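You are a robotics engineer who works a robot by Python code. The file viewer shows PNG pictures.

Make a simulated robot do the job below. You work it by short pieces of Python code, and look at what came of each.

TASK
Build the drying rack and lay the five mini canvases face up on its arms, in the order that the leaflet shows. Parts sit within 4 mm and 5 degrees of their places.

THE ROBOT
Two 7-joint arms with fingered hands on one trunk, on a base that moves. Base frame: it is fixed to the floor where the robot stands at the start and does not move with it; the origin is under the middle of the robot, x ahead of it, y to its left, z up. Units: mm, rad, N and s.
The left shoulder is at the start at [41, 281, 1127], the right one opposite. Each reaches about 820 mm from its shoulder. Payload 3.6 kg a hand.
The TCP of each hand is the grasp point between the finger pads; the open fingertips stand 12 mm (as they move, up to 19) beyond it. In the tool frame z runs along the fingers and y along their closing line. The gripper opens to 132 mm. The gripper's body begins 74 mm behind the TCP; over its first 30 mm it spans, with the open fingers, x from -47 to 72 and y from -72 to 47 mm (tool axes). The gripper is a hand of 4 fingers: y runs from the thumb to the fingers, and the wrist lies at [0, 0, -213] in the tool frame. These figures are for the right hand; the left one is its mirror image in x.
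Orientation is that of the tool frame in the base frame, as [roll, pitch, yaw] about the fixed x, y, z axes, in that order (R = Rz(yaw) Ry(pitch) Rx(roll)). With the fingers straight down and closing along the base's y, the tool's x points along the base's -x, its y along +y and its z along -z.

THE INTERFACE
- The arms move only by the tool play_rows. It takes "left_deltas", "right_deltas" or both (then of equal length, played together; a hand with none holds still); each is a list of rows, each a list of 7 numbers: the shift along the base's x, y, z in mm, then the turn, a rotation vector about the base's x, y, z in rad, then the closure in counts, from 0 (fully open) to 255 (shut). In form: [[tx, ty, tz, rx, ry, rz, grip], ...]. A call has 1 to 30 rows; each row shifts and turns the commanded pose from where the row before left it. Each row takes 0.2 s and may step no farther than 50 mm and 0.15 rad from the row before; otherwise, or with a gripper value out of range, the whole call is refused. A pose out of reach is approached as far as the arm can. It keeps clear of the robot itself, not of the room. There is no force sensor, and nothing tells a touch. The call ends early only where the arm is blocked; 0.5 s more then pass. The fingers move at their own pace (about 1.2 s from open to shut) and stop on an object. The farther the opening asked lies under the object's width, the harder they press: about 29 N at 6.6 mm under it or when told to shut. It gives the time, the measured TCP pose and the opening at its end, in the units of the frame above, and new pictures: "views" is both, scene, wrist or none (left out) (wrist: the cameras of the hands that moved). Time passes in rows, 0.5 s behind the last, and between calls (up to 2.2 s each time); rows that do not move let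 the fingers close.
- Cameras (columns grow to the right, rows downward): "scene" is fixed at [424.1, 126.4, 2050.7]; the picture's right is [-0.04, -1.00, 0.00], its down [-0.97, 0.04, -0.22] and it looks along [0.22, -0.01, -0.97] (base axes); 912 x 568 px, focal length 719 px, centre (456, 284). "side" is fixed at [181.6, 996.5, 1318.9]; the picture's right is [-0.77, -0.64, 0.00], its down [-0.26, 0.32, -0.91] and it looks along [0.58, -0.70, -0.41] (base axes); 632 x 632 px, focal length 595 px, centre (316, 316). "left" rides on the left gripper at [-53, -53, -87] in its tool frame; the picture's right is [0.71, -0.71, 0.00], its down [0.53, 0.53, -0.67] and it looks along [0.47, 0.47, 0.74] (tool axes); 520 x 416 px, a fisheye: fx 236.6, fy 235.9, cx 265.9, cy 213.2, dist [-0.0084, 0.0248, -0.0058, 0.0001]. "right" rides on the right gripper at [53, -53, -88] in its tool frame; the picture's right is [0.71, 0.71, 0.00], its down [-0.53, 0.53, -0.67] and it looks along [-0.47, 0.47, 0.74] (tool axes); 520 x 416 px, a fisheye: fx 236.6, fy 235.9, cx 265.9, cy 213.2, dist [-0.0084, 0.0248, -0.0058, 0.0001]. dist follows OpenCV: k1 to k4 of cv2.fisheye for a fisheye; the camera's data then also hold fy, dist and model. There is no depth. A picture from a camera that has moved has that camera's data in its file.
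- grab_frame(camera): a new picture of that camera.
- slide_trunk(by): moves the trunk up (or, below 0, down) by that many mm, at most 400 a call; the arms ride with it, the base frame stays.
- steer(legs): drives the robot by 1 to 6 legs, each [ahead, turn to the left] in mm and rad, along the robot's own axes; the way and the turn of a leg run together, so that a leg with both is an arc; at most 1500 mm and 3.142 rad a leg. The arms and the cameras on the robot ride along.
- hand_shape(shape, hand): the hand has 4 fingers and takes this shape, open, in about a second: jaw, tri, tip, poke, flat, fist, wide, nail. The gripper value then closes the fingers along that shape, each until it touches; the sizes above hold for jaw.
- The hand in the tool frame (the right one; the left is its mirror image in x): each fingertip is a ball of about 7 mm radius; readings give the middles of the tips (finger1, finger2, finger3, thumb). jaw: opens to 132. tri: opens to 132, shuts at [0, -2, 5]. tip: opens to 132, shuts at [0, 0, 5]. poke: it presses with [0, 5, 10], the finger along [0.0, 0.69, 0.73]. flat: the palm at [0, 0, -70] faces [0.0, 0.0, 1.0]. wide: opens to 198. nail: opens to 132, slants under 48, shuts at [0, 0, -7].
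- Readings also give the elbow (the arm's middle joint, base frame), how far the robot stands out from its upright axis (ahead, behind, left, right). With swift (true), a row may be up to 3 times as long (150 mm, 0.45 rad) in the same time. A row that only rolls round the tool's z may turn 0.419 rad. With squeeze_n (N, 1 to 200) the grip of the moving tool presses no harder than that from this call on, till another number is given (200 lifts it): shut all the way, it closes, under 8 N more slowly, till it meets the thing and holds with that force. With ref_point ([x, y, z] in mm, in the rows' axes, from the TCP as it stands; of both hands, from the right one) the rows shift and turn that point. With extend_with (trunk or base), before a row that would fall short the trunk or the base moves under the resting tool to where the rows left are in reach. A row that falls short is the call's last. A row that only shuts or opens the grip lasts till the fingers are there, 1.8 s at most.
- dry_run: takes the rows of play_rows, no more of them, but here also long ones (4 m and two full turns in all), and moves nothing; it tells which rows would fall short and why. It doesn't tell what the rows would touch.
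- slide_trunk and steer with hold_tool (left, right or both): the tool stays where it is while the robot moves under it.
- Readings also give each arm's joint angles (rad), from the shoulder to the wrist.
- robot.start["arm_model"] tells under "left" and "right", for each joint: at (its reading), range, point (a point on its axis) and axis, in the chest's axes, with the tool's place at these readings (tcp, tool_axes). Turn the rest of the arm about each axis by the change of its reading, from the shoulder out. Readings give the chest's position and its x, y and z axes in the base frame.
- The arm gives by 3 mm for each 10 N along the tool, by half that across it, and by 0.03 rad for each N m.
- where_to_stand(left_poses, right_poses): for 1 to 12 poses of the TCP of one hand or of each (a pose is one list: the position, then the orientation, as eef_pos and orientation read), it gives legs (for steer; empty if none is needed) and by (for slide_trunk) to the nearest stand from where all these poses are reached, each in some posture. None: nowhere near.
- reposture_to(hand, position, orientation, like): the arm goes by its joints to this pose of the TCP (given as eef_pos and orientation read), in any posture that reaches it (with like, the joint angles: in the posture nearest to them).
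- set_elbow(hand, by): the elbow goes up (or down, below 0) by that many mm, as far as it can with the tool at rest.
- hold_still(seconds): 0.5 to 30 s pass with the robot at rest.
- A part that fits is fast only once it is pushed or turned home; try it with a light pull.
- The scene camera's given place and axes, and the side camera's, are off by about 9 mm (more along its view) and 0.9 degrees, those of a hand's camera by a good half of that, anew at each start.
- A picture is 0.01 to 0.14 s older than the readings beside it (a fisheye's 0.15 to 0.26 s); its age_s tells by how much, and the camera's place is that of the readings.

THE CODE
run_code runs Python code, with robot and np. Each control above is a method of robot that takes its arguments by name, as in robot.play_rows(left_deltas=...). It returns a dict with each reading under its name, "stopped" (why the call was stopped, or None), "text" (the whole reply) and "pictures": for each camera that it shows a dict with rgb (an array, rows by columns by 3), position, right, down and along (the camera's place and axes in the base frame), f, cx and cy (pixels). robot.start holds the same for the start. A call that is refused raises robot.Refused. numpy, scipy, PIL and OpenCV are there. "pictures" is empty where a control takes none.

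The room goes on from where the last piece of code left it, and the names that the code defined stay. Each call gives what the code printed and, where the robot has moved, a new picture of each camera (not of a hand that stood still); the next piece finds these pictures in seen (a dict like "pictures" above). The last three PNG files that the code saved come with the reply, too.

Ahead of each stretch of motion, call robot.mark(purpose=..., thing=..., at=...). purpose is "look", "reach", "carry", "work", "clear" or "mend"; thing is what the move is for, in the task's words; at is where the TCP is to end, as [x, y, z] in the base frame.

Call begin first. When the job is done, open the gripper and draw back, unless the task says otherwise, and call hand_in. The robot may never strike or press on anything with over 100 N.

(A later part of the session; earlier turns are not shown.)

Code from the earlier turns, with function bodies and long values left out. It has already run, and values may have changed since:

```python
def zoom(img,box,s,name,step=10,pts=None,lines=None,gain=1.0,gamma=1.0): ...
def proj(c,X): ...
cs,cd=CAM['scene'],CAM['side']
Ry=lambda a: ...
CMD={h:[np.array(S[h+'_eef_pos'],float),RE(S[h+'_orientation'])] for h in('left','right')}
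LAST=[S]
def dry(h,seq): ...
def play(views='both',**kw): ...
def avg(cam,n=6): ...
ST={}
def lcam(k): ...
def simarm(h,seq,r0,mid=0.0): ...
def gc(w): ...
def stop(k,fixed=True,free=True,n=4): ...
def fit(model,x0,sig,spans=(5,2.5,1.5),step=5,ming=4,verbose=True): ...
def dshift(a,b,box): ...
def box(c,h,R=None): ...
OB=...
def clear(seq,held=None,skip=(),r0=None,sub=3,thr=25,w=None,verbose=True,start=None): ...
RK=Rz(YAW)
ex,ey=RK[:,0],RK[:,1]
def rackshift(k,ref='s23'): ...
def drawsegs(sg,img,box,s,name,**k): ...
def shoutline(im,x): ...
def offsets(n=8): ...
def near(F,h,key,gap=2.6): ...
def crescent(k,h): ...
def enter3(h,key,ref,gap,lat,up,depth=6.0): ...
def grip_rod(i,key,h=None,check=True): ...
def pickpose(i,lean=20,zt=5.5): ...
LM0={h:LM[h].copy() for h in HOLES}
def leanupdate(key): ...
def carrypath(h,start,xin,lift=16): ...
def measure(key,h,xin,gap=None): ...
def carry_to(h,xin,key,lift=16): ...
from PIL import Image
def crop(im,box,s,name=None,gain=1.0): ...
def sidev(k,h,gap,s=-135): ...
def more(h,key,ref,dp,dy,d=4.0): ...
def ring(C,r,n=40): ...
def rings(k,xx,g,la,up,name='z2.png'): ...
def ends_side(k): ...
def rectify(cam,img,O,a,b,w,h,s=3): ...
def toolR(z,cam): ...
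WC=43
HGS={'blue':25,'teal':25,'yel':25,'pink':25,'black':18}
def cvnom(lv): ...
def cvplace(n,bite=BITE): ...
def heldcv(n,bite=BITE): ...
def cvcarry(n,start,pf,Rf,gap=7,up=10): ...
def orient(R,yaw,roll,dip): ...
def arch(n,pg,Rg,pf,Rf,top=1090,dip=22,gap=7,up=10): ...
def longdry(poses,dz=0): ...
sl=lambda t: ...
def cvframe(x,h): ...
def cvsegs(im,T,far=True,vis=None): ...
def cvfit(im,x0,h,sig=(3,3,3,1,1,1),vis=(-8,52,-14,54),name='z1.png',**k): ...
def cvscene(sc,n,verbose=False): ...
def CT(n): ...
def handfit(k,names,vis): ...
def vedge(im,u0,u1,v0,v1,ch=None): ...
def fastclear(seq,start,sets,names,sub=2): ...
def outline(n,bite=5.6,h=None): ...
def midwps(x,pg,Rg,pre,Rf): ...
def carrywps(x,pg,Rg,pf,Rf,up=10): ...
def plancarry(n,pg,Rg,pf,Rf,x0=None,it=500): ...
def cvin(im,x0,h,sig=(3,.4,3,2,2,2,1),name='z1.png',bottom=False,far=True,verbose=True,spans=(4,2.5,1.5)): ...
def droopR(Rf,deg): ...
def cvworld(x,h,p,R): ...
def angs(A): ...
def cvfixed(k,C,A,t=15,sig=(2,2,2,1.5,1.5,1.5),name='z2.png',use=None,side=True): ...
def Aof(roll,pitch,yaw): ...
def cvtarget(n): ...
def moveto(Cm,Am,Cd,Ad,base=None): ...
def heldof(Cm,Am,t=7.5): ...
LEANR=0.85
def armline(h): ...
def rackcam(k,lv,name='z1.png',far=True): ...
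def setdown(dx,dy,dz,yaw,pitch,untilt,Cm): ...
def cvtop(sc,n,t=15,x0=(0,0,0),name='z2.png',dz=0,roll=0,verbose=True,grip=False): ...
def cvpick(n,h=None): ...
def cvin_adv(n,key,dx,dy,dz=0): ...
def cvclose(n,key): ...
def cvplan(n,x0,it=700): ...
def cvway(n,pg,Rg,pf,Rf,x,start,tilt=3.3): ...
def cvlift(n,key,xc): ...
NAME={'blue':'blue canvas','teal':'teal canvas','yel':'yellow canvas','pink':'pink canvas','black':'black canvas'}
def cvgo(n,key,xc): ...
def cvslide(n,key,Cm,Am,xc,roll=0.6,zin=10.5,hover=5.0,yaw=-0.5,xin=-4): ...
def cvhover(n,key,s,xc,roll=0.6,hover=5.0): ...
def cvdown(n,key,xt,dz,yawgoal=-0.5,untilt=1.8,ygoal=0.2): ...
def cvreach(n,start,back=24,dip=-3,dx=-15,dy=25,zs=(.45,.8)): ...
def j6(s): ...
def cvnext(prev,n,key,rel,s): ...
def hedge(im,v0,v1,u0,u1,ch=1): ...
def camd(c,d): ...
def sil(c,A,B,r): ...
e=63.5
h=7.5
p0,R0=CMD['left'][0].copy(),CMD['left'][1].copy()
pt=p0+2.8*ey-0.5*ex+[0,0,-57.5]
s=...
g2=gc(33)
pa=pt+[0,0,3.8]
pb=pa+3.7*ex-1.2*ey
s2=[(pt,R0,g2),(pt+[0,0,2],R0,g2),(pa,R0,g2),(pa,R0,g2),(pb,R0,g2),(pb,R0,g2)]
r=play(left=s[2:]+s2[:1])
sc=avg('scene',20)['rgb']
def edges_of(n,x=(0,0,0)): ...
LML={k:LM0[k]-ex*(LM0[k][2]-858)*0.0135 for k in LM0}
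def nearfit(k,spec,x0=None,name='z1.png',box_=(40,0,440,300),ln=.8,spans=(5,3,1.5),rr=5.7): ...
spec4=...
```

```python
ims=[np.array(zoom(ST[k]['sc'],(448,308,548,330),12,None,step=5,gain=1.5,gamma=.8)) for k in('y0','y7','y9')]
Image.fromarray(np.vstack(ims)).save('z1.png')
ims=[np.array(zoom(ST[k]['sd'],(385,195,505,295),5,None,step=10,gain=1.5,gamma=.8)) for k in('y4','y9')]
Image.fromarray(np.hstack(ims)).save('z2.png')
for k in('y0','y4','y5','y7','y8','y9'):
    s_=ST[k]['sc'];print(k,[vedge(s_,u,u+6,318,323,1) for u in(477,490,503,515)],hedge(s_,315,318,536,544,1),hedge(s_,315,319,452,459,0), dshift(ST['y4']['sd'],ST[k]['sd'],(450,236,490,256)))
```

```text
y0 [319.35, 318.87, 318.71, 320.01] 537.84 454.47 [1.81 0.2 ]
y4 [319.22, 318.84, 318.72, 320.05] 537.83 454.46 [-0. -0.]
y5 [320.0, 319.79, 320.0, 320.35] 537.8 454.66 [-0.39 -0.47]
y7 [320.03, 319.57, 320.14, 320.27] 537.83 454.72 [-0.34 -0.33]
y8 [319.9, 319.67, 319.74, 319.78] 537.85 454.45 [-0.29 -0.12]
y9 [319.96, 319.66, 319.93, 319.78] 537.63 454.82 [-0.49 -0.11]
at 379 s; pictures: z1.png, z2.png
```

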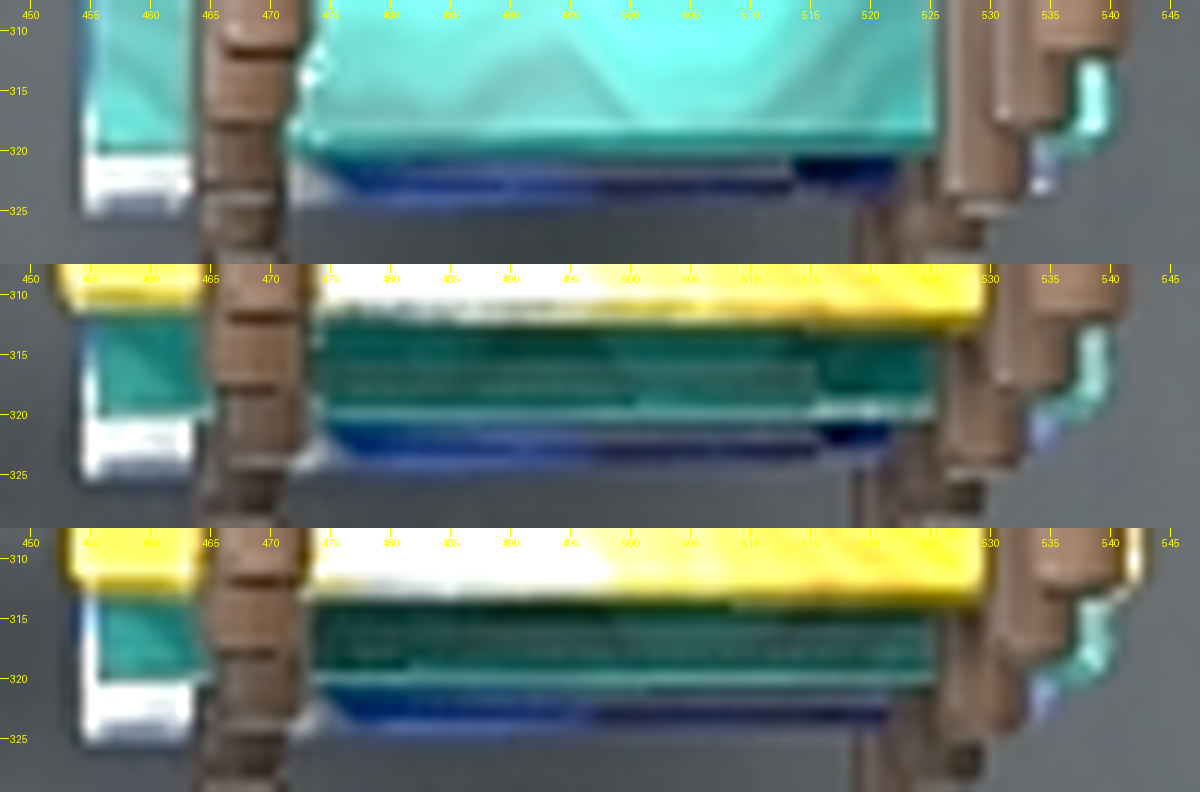

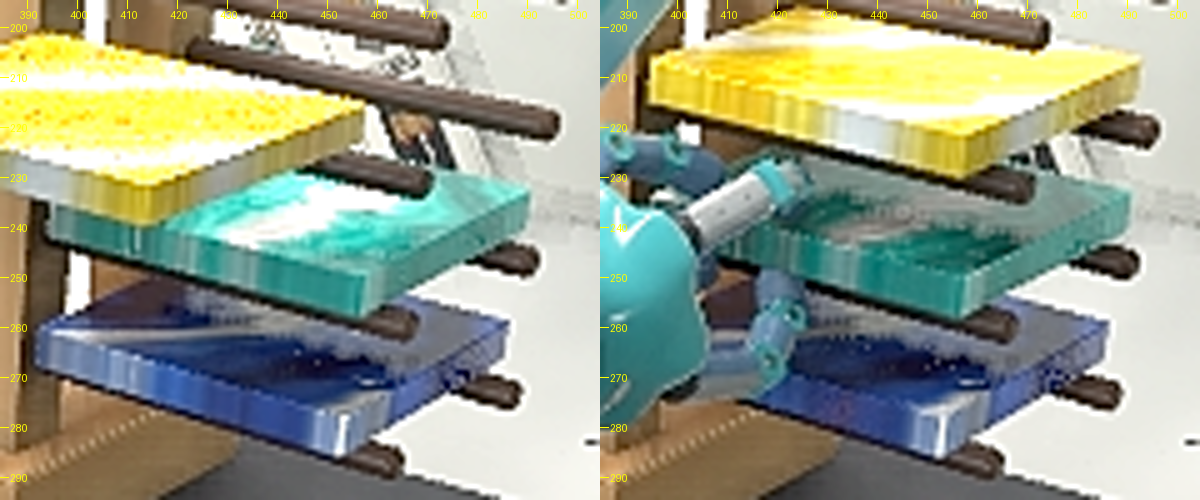

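```python
pa=pt+[0,0,3.3];pb=pa+3.6*ex-0.4*ey
s2=[(pt+[0,0,2],R0,g2),(pa,R0,g2),(pa,R0,g2),(pa+.6*(pb-pa),R0,g2),(pb,R0,g2),(pb,R0,g2)]
r=play(left=s2);c,im=stop('y10',n=12);print(np.array(r['left_fingertips'])@R0.T@RK)
rackshift('y10','s44');print('yel',cvtop(ST['y10']['sc'],'yel',grip=True,name=None))
ims=[np.array(zoom(ST[k]['sc'],(448,308,548,330),12,None,step=5,gain=1.5,gamma=.8,lines=edges_of('teal'))) for k in('y9','y10')]
Image.fromarray(np.vstack(ims)).save('z2.png')
ims=[np.array(zoom(ST[k]['sd'],(385,195,505,295),5,None,step=10,gain=1.5,gamma=.8)) for k in('y9','y10')]
Image.fromarray(np.hstack(ims)).save('z3.png')
x=nearfit('y10',spec4,x0=[1,-1,5.6,1.2,1,.1]+[2,-2,-1,1.5,3,0])
```

```text
log 158 rows 6
left t 380.1 stop None cmd [705.04 115.42 990.52] read-cmd [ 2.56 -1.42  1.48] rot mrad [ 3.1   2.57 -1.95] w 32.9
  cam in cmd tool [-50.46 -54.02 -86.55] fk-cmd [ 2.35 -0.79  2.95]
  q [ 0.23  0.61 -0.59  1.27 -0.22  0.61  0.03] elbow [580.5, 554.3, 1113.1] chest [190.3, 314.9, 1361.6]
[[-16.81  -6.73 -16.5 ]
 [-15.77  -4.58  16.12]
 [ 16.05  -4.19  16.45]
 [ 16.39  -4.52 -16.22]]
shift px: left top [0.2  3.05] right top [0.09 3.4 ] slab [-0.49 -0.75] [0.42 4.55]
seg res -0.3/0.3 0.1/0.0 -0.0/0.1 0.2/0.1 -0.0/0.1
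pt res []
x [-0.7   1.53 -0.48] 
sd [0.12 0.18 0.17]
yel [-0.7   1.53 -0.48]
seg res -0.0/0.3 0.1/0.6 0.3/0.1 -0.8/0.1 0.2/0.1 0.3/0.5 0.0/0.1 -0.0/0.2 -0.1/0.2 0.1/0.1 -0.0/0.1 -0.0/0.7 -0.1/0.4 -0.1/0.0 -0.3/0.7 -0.0/0.4 -0.3/0.6 -0.1/0.0 0.0/0.4
pt res []
x [-1.22  0.2   5.69  1.48  0.92  0.39 -0.14 -1.95 -0.02  0.72  2.93  0.33] 
sd [0.4  0.37 0.33 0.19 0.1  0.1  0.2  0.35 0.17 0.21 0.2  0.16]
at 380 s; pictures: scene, left, side, z2.png, z3.png, z1.png
```

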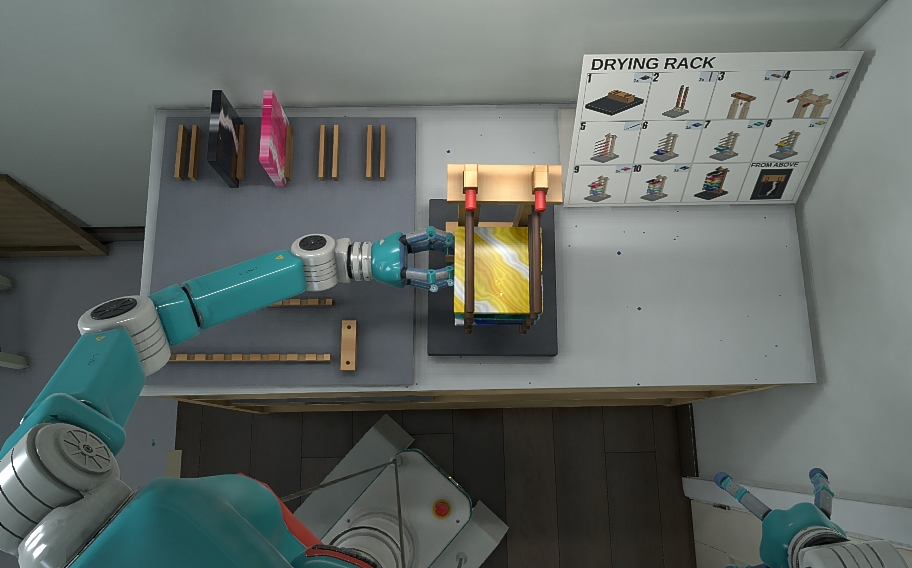

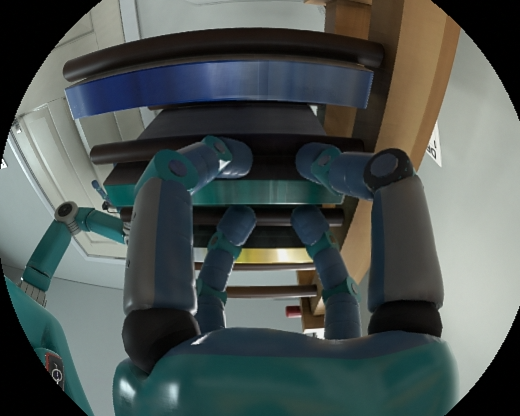

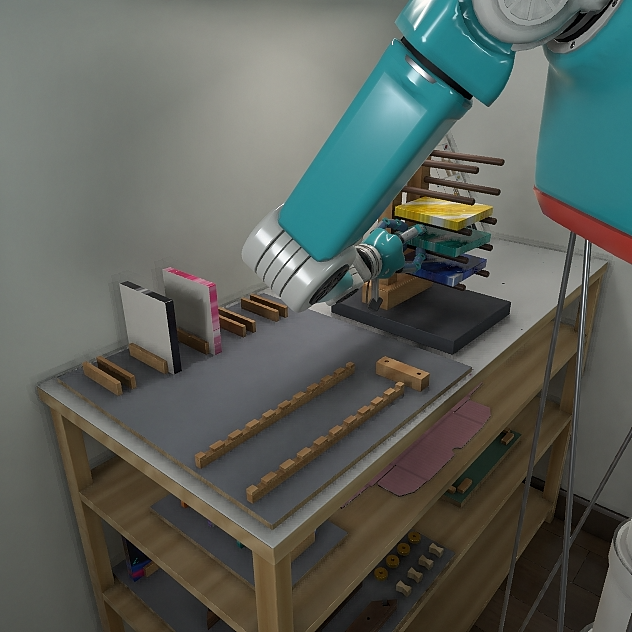

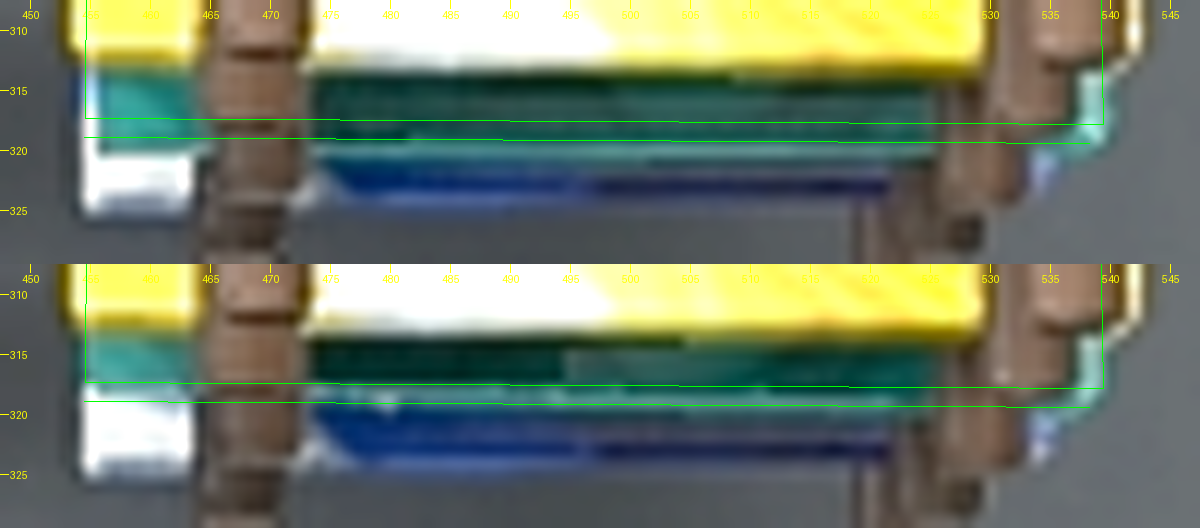

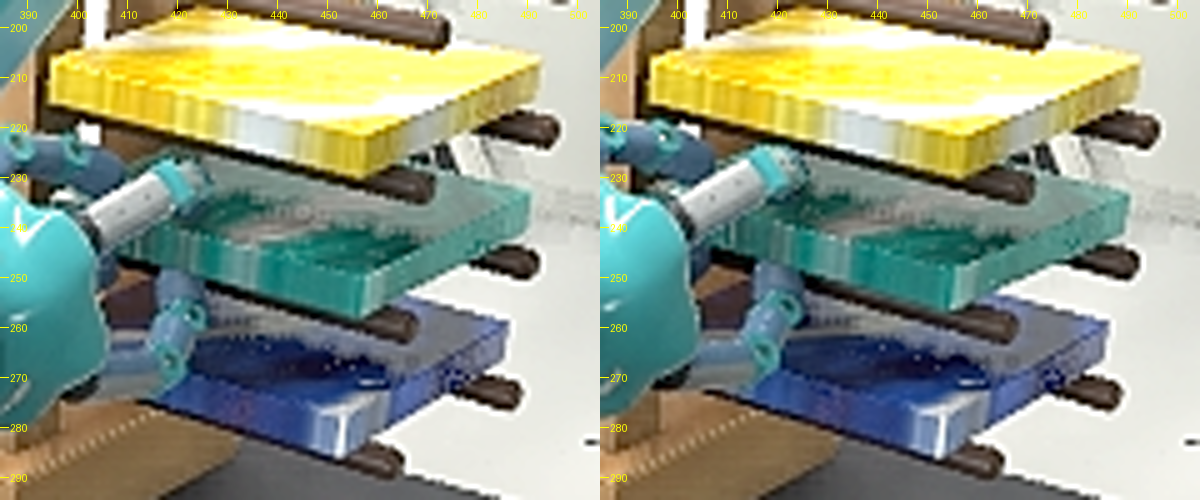

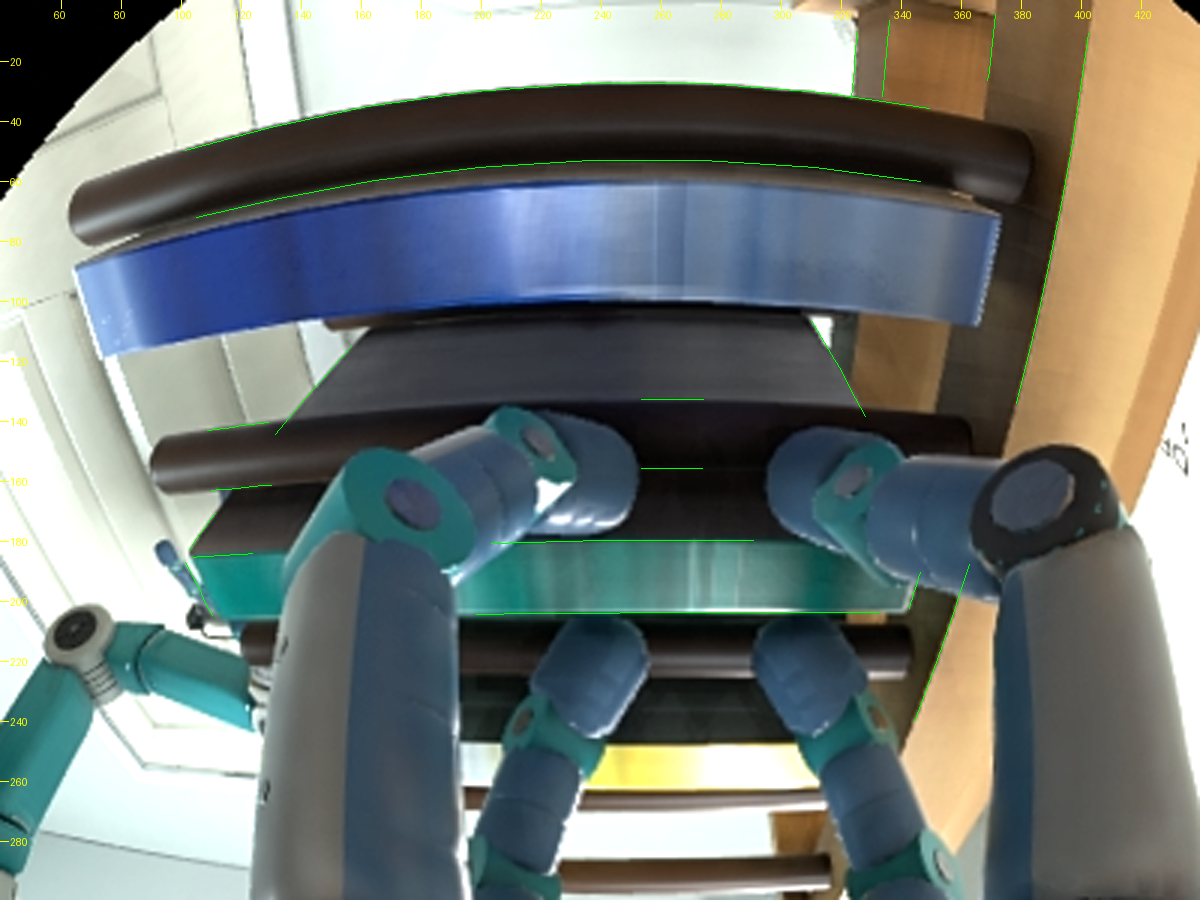

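```python
OB['cvteal']=box(cvtarget('teal')-.7*ex+.3*ey,[63.5,63.5,7.5],Aof(0,-.85,-1));OB['cvyel']=box(cvtarget('yel')-.7*ex+1.4*ey,[63.5,63.5,7.5],Aof(0,-.85,-.5))
p0,R0=CMD['left'][0].copy(),CMD['left'][1].copy()
rel=[(p0+[0,0,-2],R0,g2),(p0+[0,0,-3.8],R0,g2),(p0+[0,0,-3.8],R0,gc(WC))]
s=cvreach('pink',rel[-1])
f=clear(s,start=rel[-1],thr=25);j6(rel+s);print(dry('left',rel+s))
Q=np.array([a[0] for a in simarm('left',rel+s,LAST[0],0.01)]);print(Q[::2].round(2));print(np.array([a[0] for a in s]).round())
```

```text
rows 21 {('hand', 'postL'): (15.3, 0), ('hand', 'armL4'): (6.1, 0), ('hand', 'armL3'): (13.0, 0), ('hand', 'cvblue'): (6.7, 0), ('hand', 'cvteal'): (4.4, 0), ('hand', 'cvyel'): (9.1, 0), ('arm', 'railF'): (8.4, 20), ('arm', 'railN'): (21.7, 18), ('arm', 'table'): (23.8, 20), ('hand', 'pink'): (16.3, 20), ('hand', 'railF'): (18.4, 20)} 
 margins [0.94 0.08 1.54 1.03 2.25 1.36 0.9 ] ikerr 0.0 qend [ 0.17 -0.27  1.03  1.27 -0.58  0.45 -2.1 ] elbow [ 403.  417. 1062.]
  J6 max 0.65 largest step 0.18 end [ 0.18 -0.28  1.06  1.27 -0.63  0.46 -2.07]
  J6 max 0.65 largest step 0.18 end [ 0.17 -0.27  1.03  1.27 -0.58  0.45 -2.11]
  J6 max 0.64 largest step 0.17 end [ 0.14 -0.26  0.98  1.27 -0.5   0.43 -2.16]
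every row is in reach
[[ 0.23  0.6  -0.59  1.26 -0.22  0.62  0.02]
 [ 0.23  0.6  -0.59  1.25 -0.21  0.62  0.01]
 [ 0.18  0.64 -0.57  1.3  -0.2   0.64  0.01]
 [ 0.01  0.69 -0.45  1.42 -0.21  0.59 -0.13]
 [-0.09  0.58 -0.29  1.45 -0.26  0.5  -0.36]
 [-0.16  0.44 -0.14  1.46 -0.31  0.44 -0.59]
 [-0.2   0.3   0.01  1.48 -0.38  0.38 -0.82]
 [-0.22  0.15  0.17  1.49 -0.46  0.35 -1.05]
 [-0.19 -0.01  0.35  1.48 -0.53  0.34 -1.3 ]
 [-0.14 -0.16  0.54  1.47 -0.58  0.34 -1.56]
 [-0.03 -0.29  0.78  1.45 -0.61  0.37 -1.84]
 [ 0.15 -0.29  1.02  1.29 -0.58  0.44 -2.1 ]]
[[705. 122. 987.]
 [706. 140. 988.]
 [710. 181. 986.]
 [721. 200. 983.]
 [732. 210. 979.]
 [743. 221. 975.]
 [754. 233. 972.]
 [765. 245. 969.]
 [775. 259. 966.]
 [785. 273. 963.]
 [794. 288. 960.]
 [803. 303. 958.]
 [811. 319. 955.]
 [817. 335. 952.]
 [823. 352. 948.]
 [826. 370. 943.]
 [829. 388. 938.]
 [832. 406. 934.]
 [842. 420. 925.]
 [859. 421. 917.]
 [866. 420. 916.]]
at 380 s; pictures: scene, side
```

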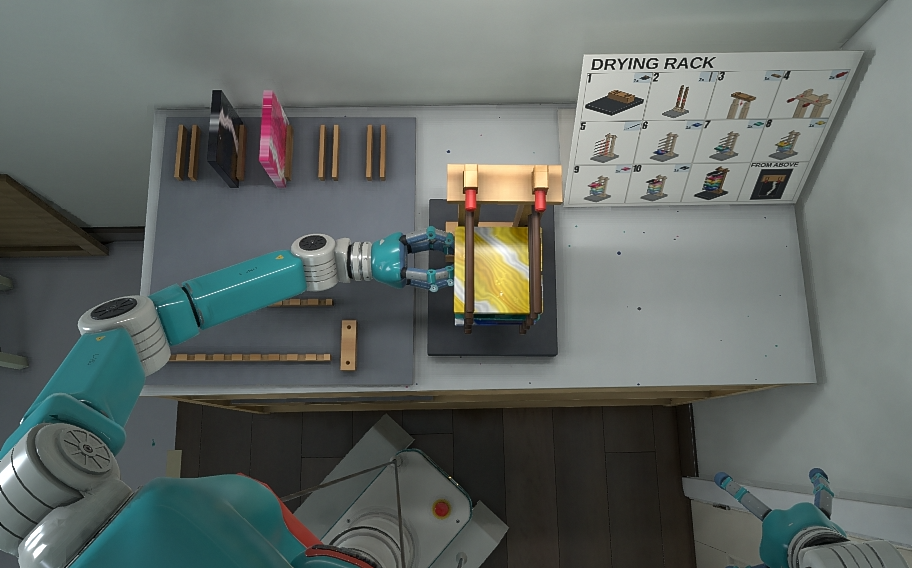

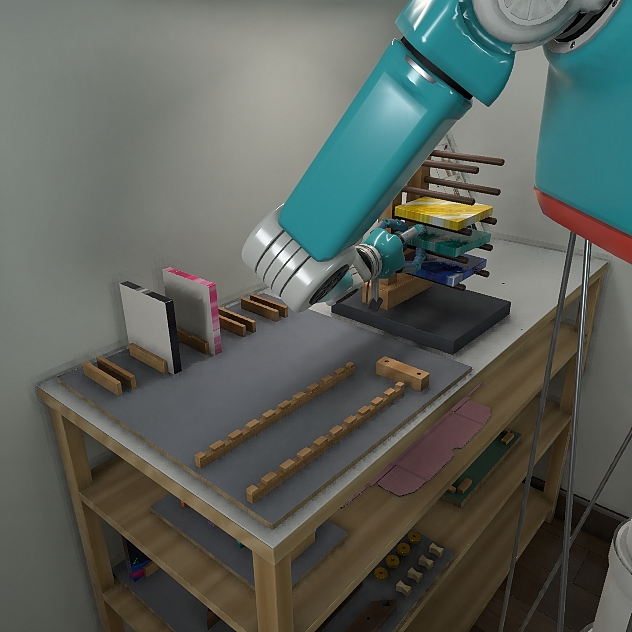

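```python
for dip in (4,10,16,22):
  for dy in (25,70):
    s=cvreach('pink',rel[-1],dip=dip,dy=dy)
    for mid in (0,.02):
        A_=simarm('left',rel+s,LAST[0],mid);Q=np.array([a[0] for a in A_])
        print(dip,dy,mid,len(s),'end',Q[-1].round(2),'step %.2f'%np.abs(np.diff(Q,axis=0)).max(),'minJ2 %.2f'%Q[:,1].min(),A_[-1][1].round())
```

```text
4 25 0 20 end [ 0.23 -0.3   1.15  1.27 -0.76  0.49 -1.99] step 0.22 minJ2 -0.35 [ 407.  402. 1067.]
4 25 0.02 20 end [ 0.2  -0.29  1.09  1.27 -0.67  0.47 -2.04] step 0.22 minJ2 -0.34 [ 405.  409. 1064.]
4 70 0 20 end [ 0.22 -0.3   1.13  1.27 -0.74  0.48 -2.01] step 0.23 minJ2 -0.35 [ 407.  404. 1066.]
4 70 0.02 20 end [ 0.19 -0.28  1.07  1.27 -0.66  0.46 -2.06] step 0.23 minJ2 -0.34 [ 405.  411. 1064.]
10 25 0 20 end [ 0.28 -0.32  1.24  1.27 -0.88  0.52 -1.92] step 0.28 minJ2 -0.38 [ 412.  391. 1071.]
10 25 0.02 20 end [ 0.24 -0.3   1.17  1.27 -0.8   0.5  -1.97] step 0.28 minJ2 -0.37 [ 409.  398. 1068.]
10 70 0 20 end [ 0.26 -0.31  1.21  1.27 -0.85  0.51 -1.94] step 0.27 minJ2 -0.37 [ 410.  394. 1070.]
10 70 0.02 20 end [ 0.23 -0.3   1.15  1.27 -0.77  0.49 -1.99] step 0.28 minJ2 -0.36 [ 408.  401. 1067.]
16 25 0 20 end [-0.12  0.27 -0.01  1.25 -1.82 -0.73 -0.11] step 0.26 minJ2 0.24 [ 448.  573. 1061.]
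16 25 0.02 20 end [-0.12  0.33 -0.11  1.25 -1.71 -0.8  -0.13] step 0.26 minJ2 0.26 [ 461.  584. 1066.]
16 70 0 20 end [-0.12  0.18  0.12  1.25 -1.97 -0.64 -0.07] step 0.46 minJ2 0.12 [ 434.  556. 1056.]
16 70 0.02 20 end [-0.12  0.25  0.02  1.25 -1.84 -0.71 -0.11] step 0.47 minJ2 0.12 [ 445.  570. 1060.]
22 25 0 20 end [-0.08  0.5  -0.37  1.25 -1.46 -0.99 -0.13] step 0.17 minJ2 0.50 [ 499.  607. 1084.]
22 25 0.02 20 end [-0.07  0.52 -0.4   1.25 -1.44 -1.01 -0.13] step 0.17 minJ2 0.51 [ 502.  608. 1086.]
22 70 0 20 end [-0.1   0.42 -0.24  1.25 -1.57 -0.9  -0.14] step 0.20 minJ2 0.42 [ 480.  597. 1074.]
22 70 0.02 20 end [-0.1   0.45 -0.28  1.25 -1.53 -0.93 -0.14] step 0.20 minJ2 0.44 [ 486.  601. 1078.]
at 380 s; pictures: none, as the robot has not moved
```

```python
s=cvreach('pink',rel[-1],dip=21,dy=25)
f=clear(s,start=rel[-1],thr=30);j6(rel+s);print(dry('left',rel+s))
Q=np.array([a[0] for a in simarm('left',rel+s,LAST[0],0.01)]);print(Q[::2].round(2));print(np.array([a[0] for a in s]).round())
```

```text
rows 20 {('hand', 'postL'): (15.3, 0), ('hand', 'armL5'): (27.6, 0), ('hand', 'armL4'): (6.1, 0), ('hand', 'armL3'): (13.0, 0), ('hand', 'cvblue'): (6.7, 0), ('hand', 'cvteal'): (4.4, 0), ('hand', 'cvyel'): (9.1, 0), ('arm', 'table'): (23.8, 19), ('arm', 'railF'): (8.4, 19), ('arm', 'railN'): (21.8, 17), ('hand', 'pink'): (16.3, 19), ('hand', 'railF'): (18.4, 19)} 
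 margins [0.9  0.88 1.98 0.68 1.37 1.04 2.65] ikerr 0.0 qend [-0.09  0.48 -0.34  1.25 -1.48 -0.97 -0.14] elbow [ 494.  605. 1081.]
  J6 max 0.64 largest step 0.17 end [-0.09  0.47 -0.32  1.25 -1.5  -0.95 -0.14]
  J6 max 0.64 largest step 0.17 end [-0.09  0.48 -0.34  1.25 -1.49 -0.96 -0.14]
  J6 max 0.64 largest step 0.17 end [-0.08  0.5  -0.37  1.25 -1.46 -0.99 -0.14]
every row is in reach
[[ 0.23  0.6  -0.59  1.26 -0.22  0.62  0.02]
 [ 0.23  0.6  -0.59  1.25 -0.21  0.62  0.01]
 [ 0.18  0.64 -0.57  1.3  -0.2   0.64  0.01]
 [ 0.02  0.77 -0.51  1.49 -0.23  0.49 -0.05]
 [-0.06  0.83 -0.47  1.65 -0.29  0.2  -0.11]
 [-0.12  0.86 -0.45  1.76 -0.36 -0.09 -0.18]
 [-0.17  0.84 -0.42  1.82 -0.46 -0.33 -0.26]
 [-0.22  0.77 -0.38  1.82 -0.64 -0.51 -0.34]
 [-0.25  0.64 -0.33  1.76 -0.91 -0.64 -0.35]
 [-0.24  0.54 -0.32  1.61 -1.26 -0.77 -0.25]
 [-0.16  0.48 -0.34  1.37 -1.49 -0.96 -0.15]
 [-0.09  0.48 -0.34  1.25 -1.49 -0.96 -0.14]]
[[705. 122. 987.]
 [706. 140. 988.]
 [709. 183. 986.]
 [719. 202. 983.]
 [729. 215. 979.]
 [739. 228. 976.]
 [749. 241. 972.]
 [759. 256. 969.]
 [769. 272. 965.]
 [779. 289. 962.]
 [790. 307. 959.]
 [799. 325. 955.]
 [807. 342. 951.]
 [814. 359. 947.]
 [820. 375. 943.]
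 [825. 391. 938.]
 [830. 407. 934.]
 [842. 420. 925.]
 [859. 421. 917.]
 [866. 420. 916.]]
at 380 s; pictures: scene, side
```

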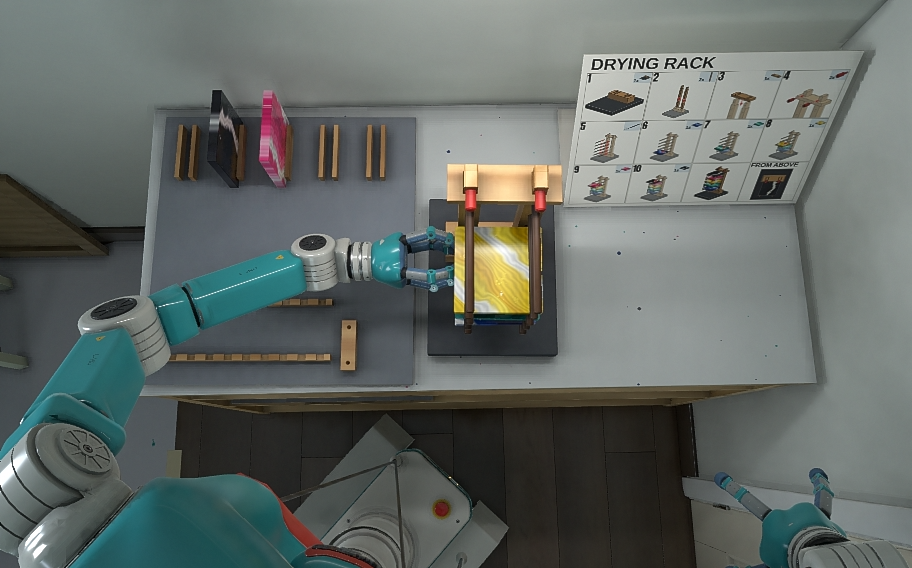

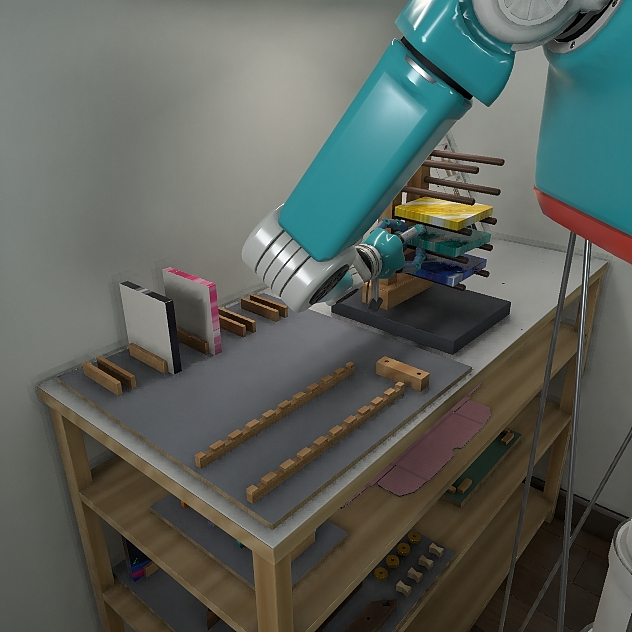

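```python
robot.mark(purpose='clear',thing=NAME['teal'],at=list(map(float,s[2][0])))
r=play(left=rel);c,im=stop('y11',n=14,free=False);rackshift('y11','s44')
ims=[np.array(zoom(ST[k]['sc'],(448,308,548,330),12,None,step=5,gain=1.5,gamma=.8,lines=L)) for k,L in(('y9',edges_of('teal')),('y11',edges_of('teal')),('y11',None))]
Image.fromarray(np.vstack(ims)).save('z2.png')
```

```text
log 159 rows 3
left t 381.0 stop None cmd [705.04 115.42 986.72] read-cmd [ 2.16 -0.22  0.88] rot mrad [4.52 1.59 1.47] w 42.2
  cam in cmd tool [-50.96 -54.66 -86.48] fk-cmd [ 2.7  -0.65  3.21]
  q [ 0.23  0.6  -0.59  1.26 -0.22  0.62  0.03] elbow [580.5, 551.6, 1108.4] chest [190.2, 315.0, 1361.6]
shift px: left top [0.17 3.06] right top [0.05 3.2 ] slab [-0.49 -0.75] [0.39 4.34]
at 381 s; pictures: scene, left, side, z2.png
```

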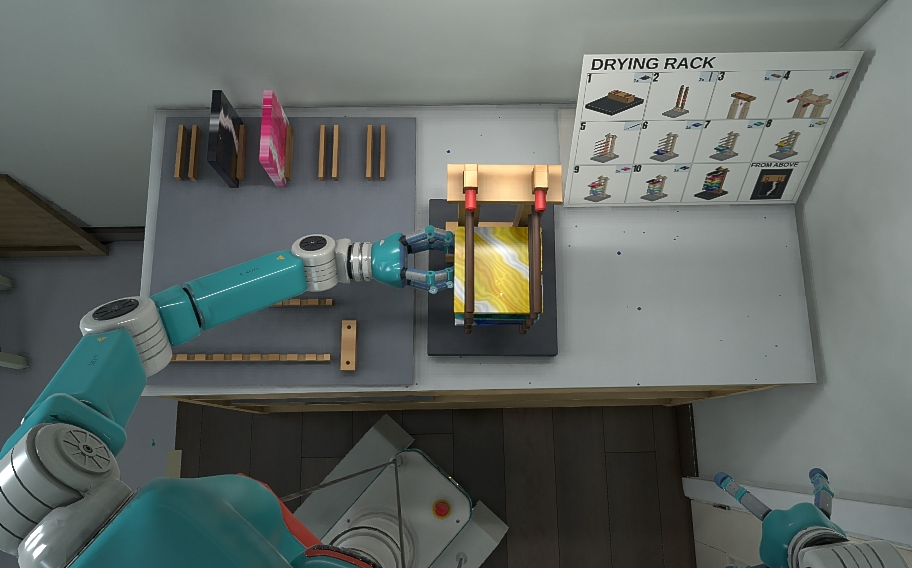

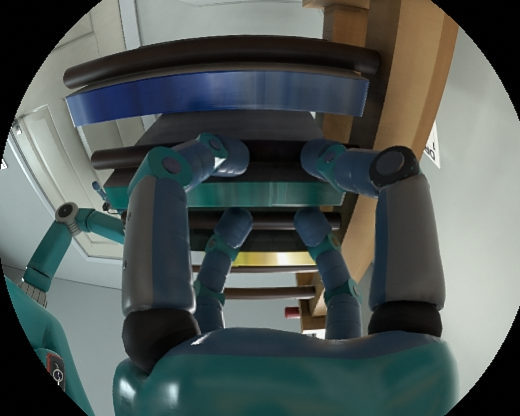

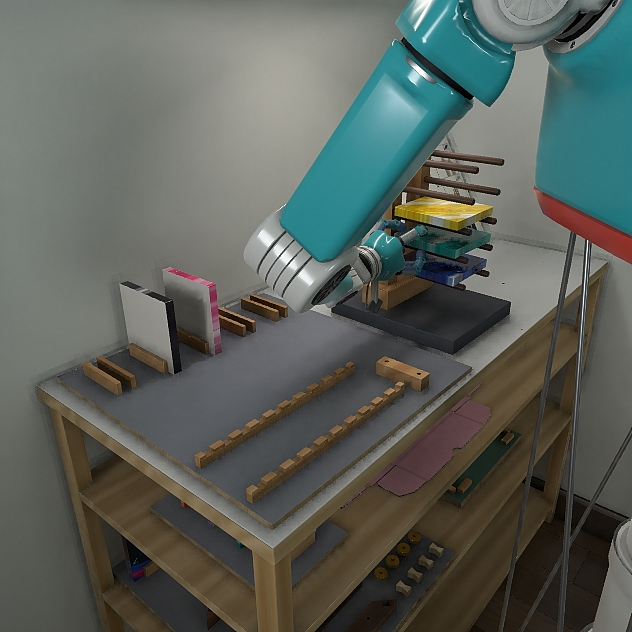

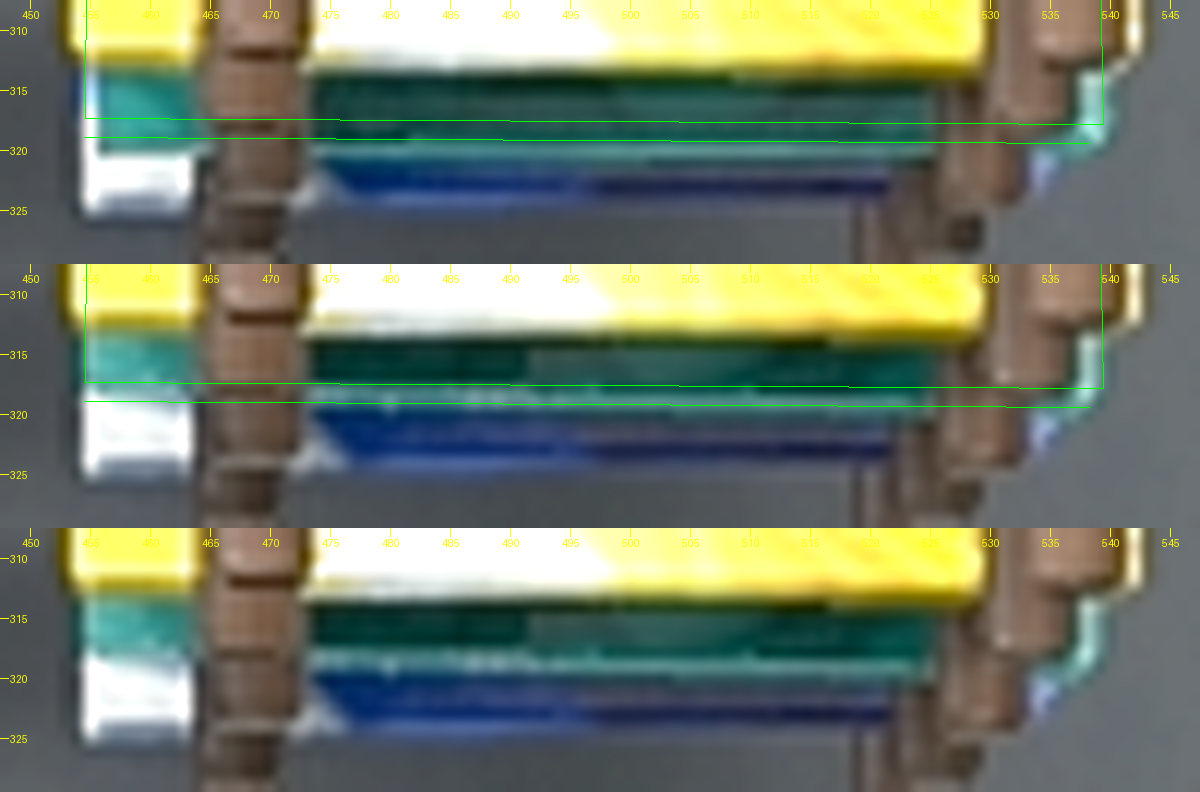

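```python
def cvreach2(n,key,s):
    robot.mark(purpose='reach',thing=NAME[n],at=list(map(float,cvpick(n)[0])))
    r=play(left=s+s[-1:]*2);c,im=stop(key,n=10);rackshift(key,'s44');st=ST[key]
    print('edge by arm',(CT(n)(0,0,HGS[n])-st['pr'])@RK,(CT(n)(0,0,HGS[n])-st['pc']-[2.3,-.4,0])@RK)
    h=HGS[n];return cvfit(im,[22.5,0,0,0,0,0],h,vis=(h-17,h+11,h-40,h+28),sig=(3,1.5,3,1,1,1))
x=cvreach2('pink','p0',s)
print('yel',cvtop(ST['p0']['sc'],'yel'))
```

```text
log 160 rows 22
left t 385.5 stop None cmd [865.92 420.37 916.15] read-cmd [ 2.38 -0.97  0.25] rot mrad [-0.7  -2.66  3.57] w 42.9
  cam in cmd tool [-52.28 -52.2  -84.2 ] fk-cmd [ 2.22 -1.22  2.22]
  q [-0.09  0.47 -0.32  1.25 -1.5  -0.95 -0.14] elbow [492.6, 603.4, 1082.2] chest [190.1, 315.1, 1361.6]
shift px: left top [0.2  3.03] right top [0.06 3.2 ] slab [-0.59 -0.39] [0.39 4.3 ]
edge by arm [22.6   0.55 -0.25] [22.7  -0.01  0.  ]
seg res 0.0/0.1 0.1/0.1 -0.0/0.2 -0.0/0.0
pt res []
x [24.72 -0.94  1.51  0.41  0.22 -0.22] 
sd [0.73 0.45 0.83 0.15 0.45 0.34]
seg res -0.2/0.3 0.0/0.0 0.0/0.2 0.1/0.2 -0.1/0.1
pt res []
x [-0.54  1.64 -0.43] 
sd [0.11 0.16 0.14]
yel [-0.54  1.64 -0.43]
at 386 s; pictures: scene, left, side, z1.png, z2.png
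```

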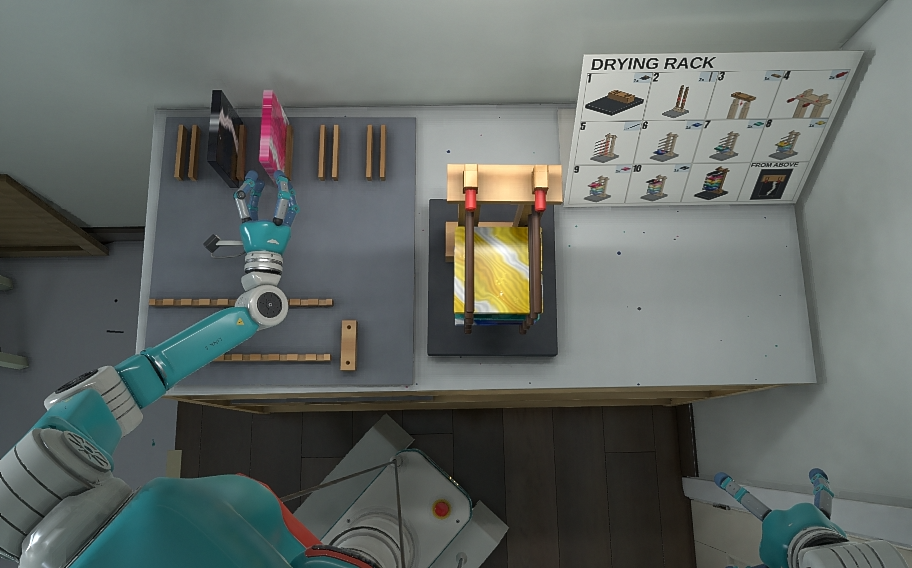

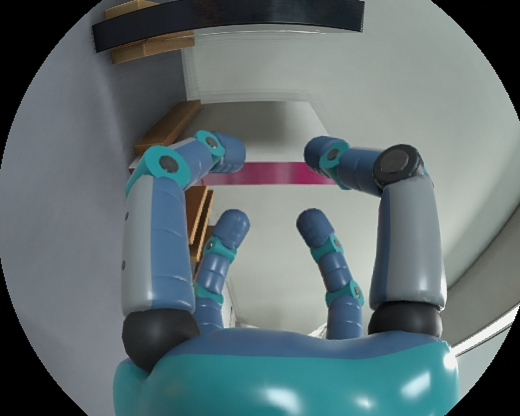

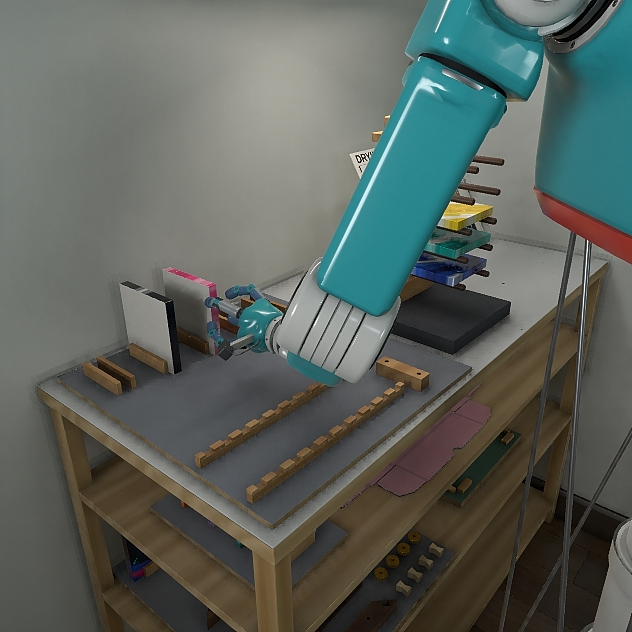

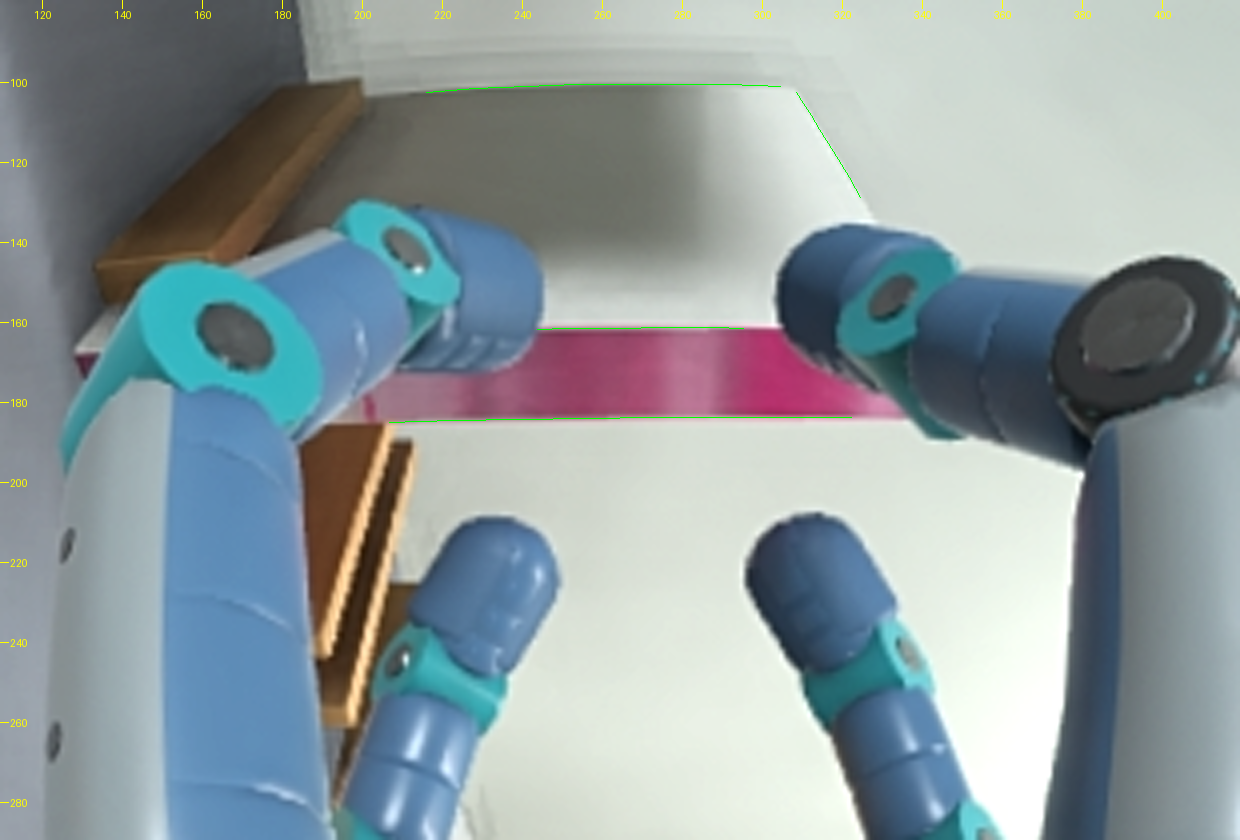

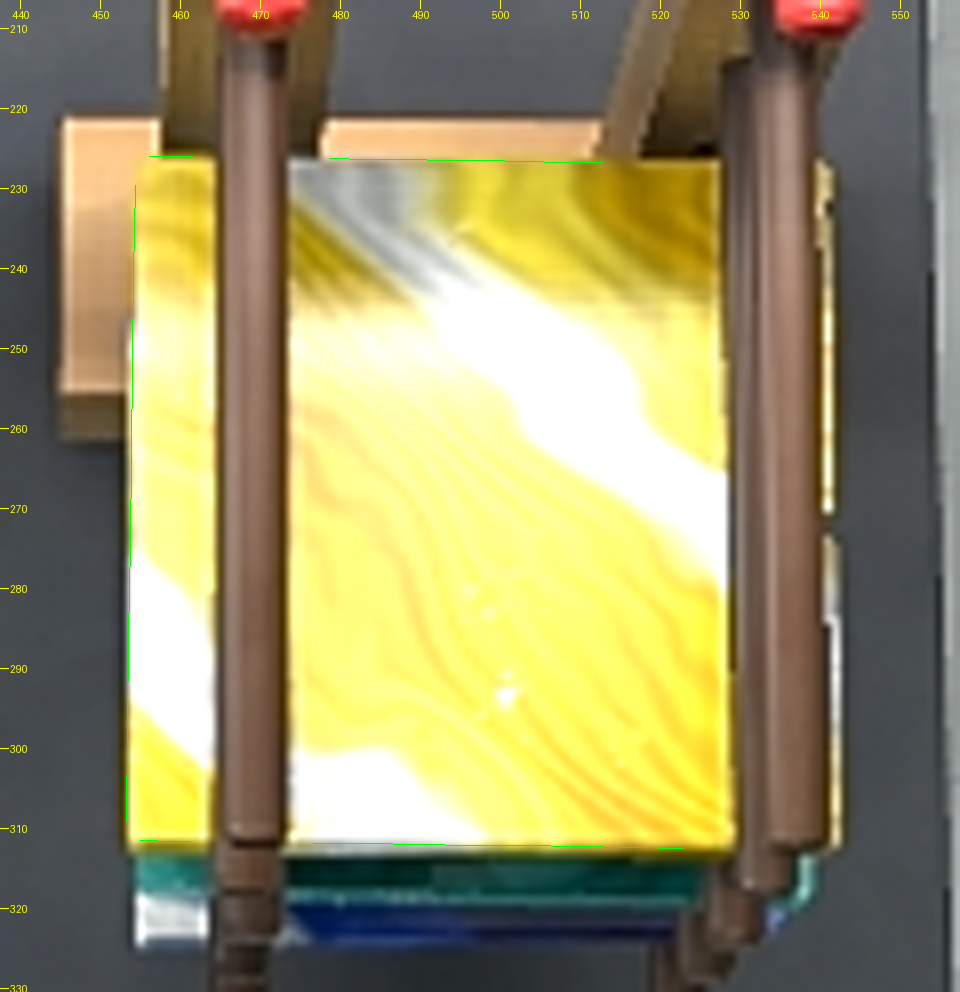

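```python
x=cvin_adv('pink','p1',23.6,-0.1,0)
```

```text
log 161 rows 6
left t 386.8 stop None cmd [889.5  419.37 916.15] read-cmd [ 1.8  -1.57  1.45] rot mrad [-0.65 -1.25  0.16] w 42.9
  cam in cmd tool [-53.21 -52.   -83.9 ] fk-cmd [ 2.57 -0.98  2.48]
  q [-0.03  0.49 -0.31  1.18 -1.49 -0.92 -0.11] elbow [506.8, 592.7, 1080.8] chest [190.1, 315.0, 1361.6]
strip 185.86 210.0 (blue had 187.7 212.2) by arm [-0.44  1.28 -1.45]
seg res -0.0/0.3 -0.0/0.6 0.1/0.5 0.1/0.2 0.0/0.1 0.0/0.1 0.1/0.5
pt res []
x [ 0.6  -0.05  1.57  0.46  0.08 -0.21 15.  ] 
sd [0.16 0.13 0.41 0.08 0.26 0.21 0.05]
at 387 s; pictures: scene, left, side, z1.png
```

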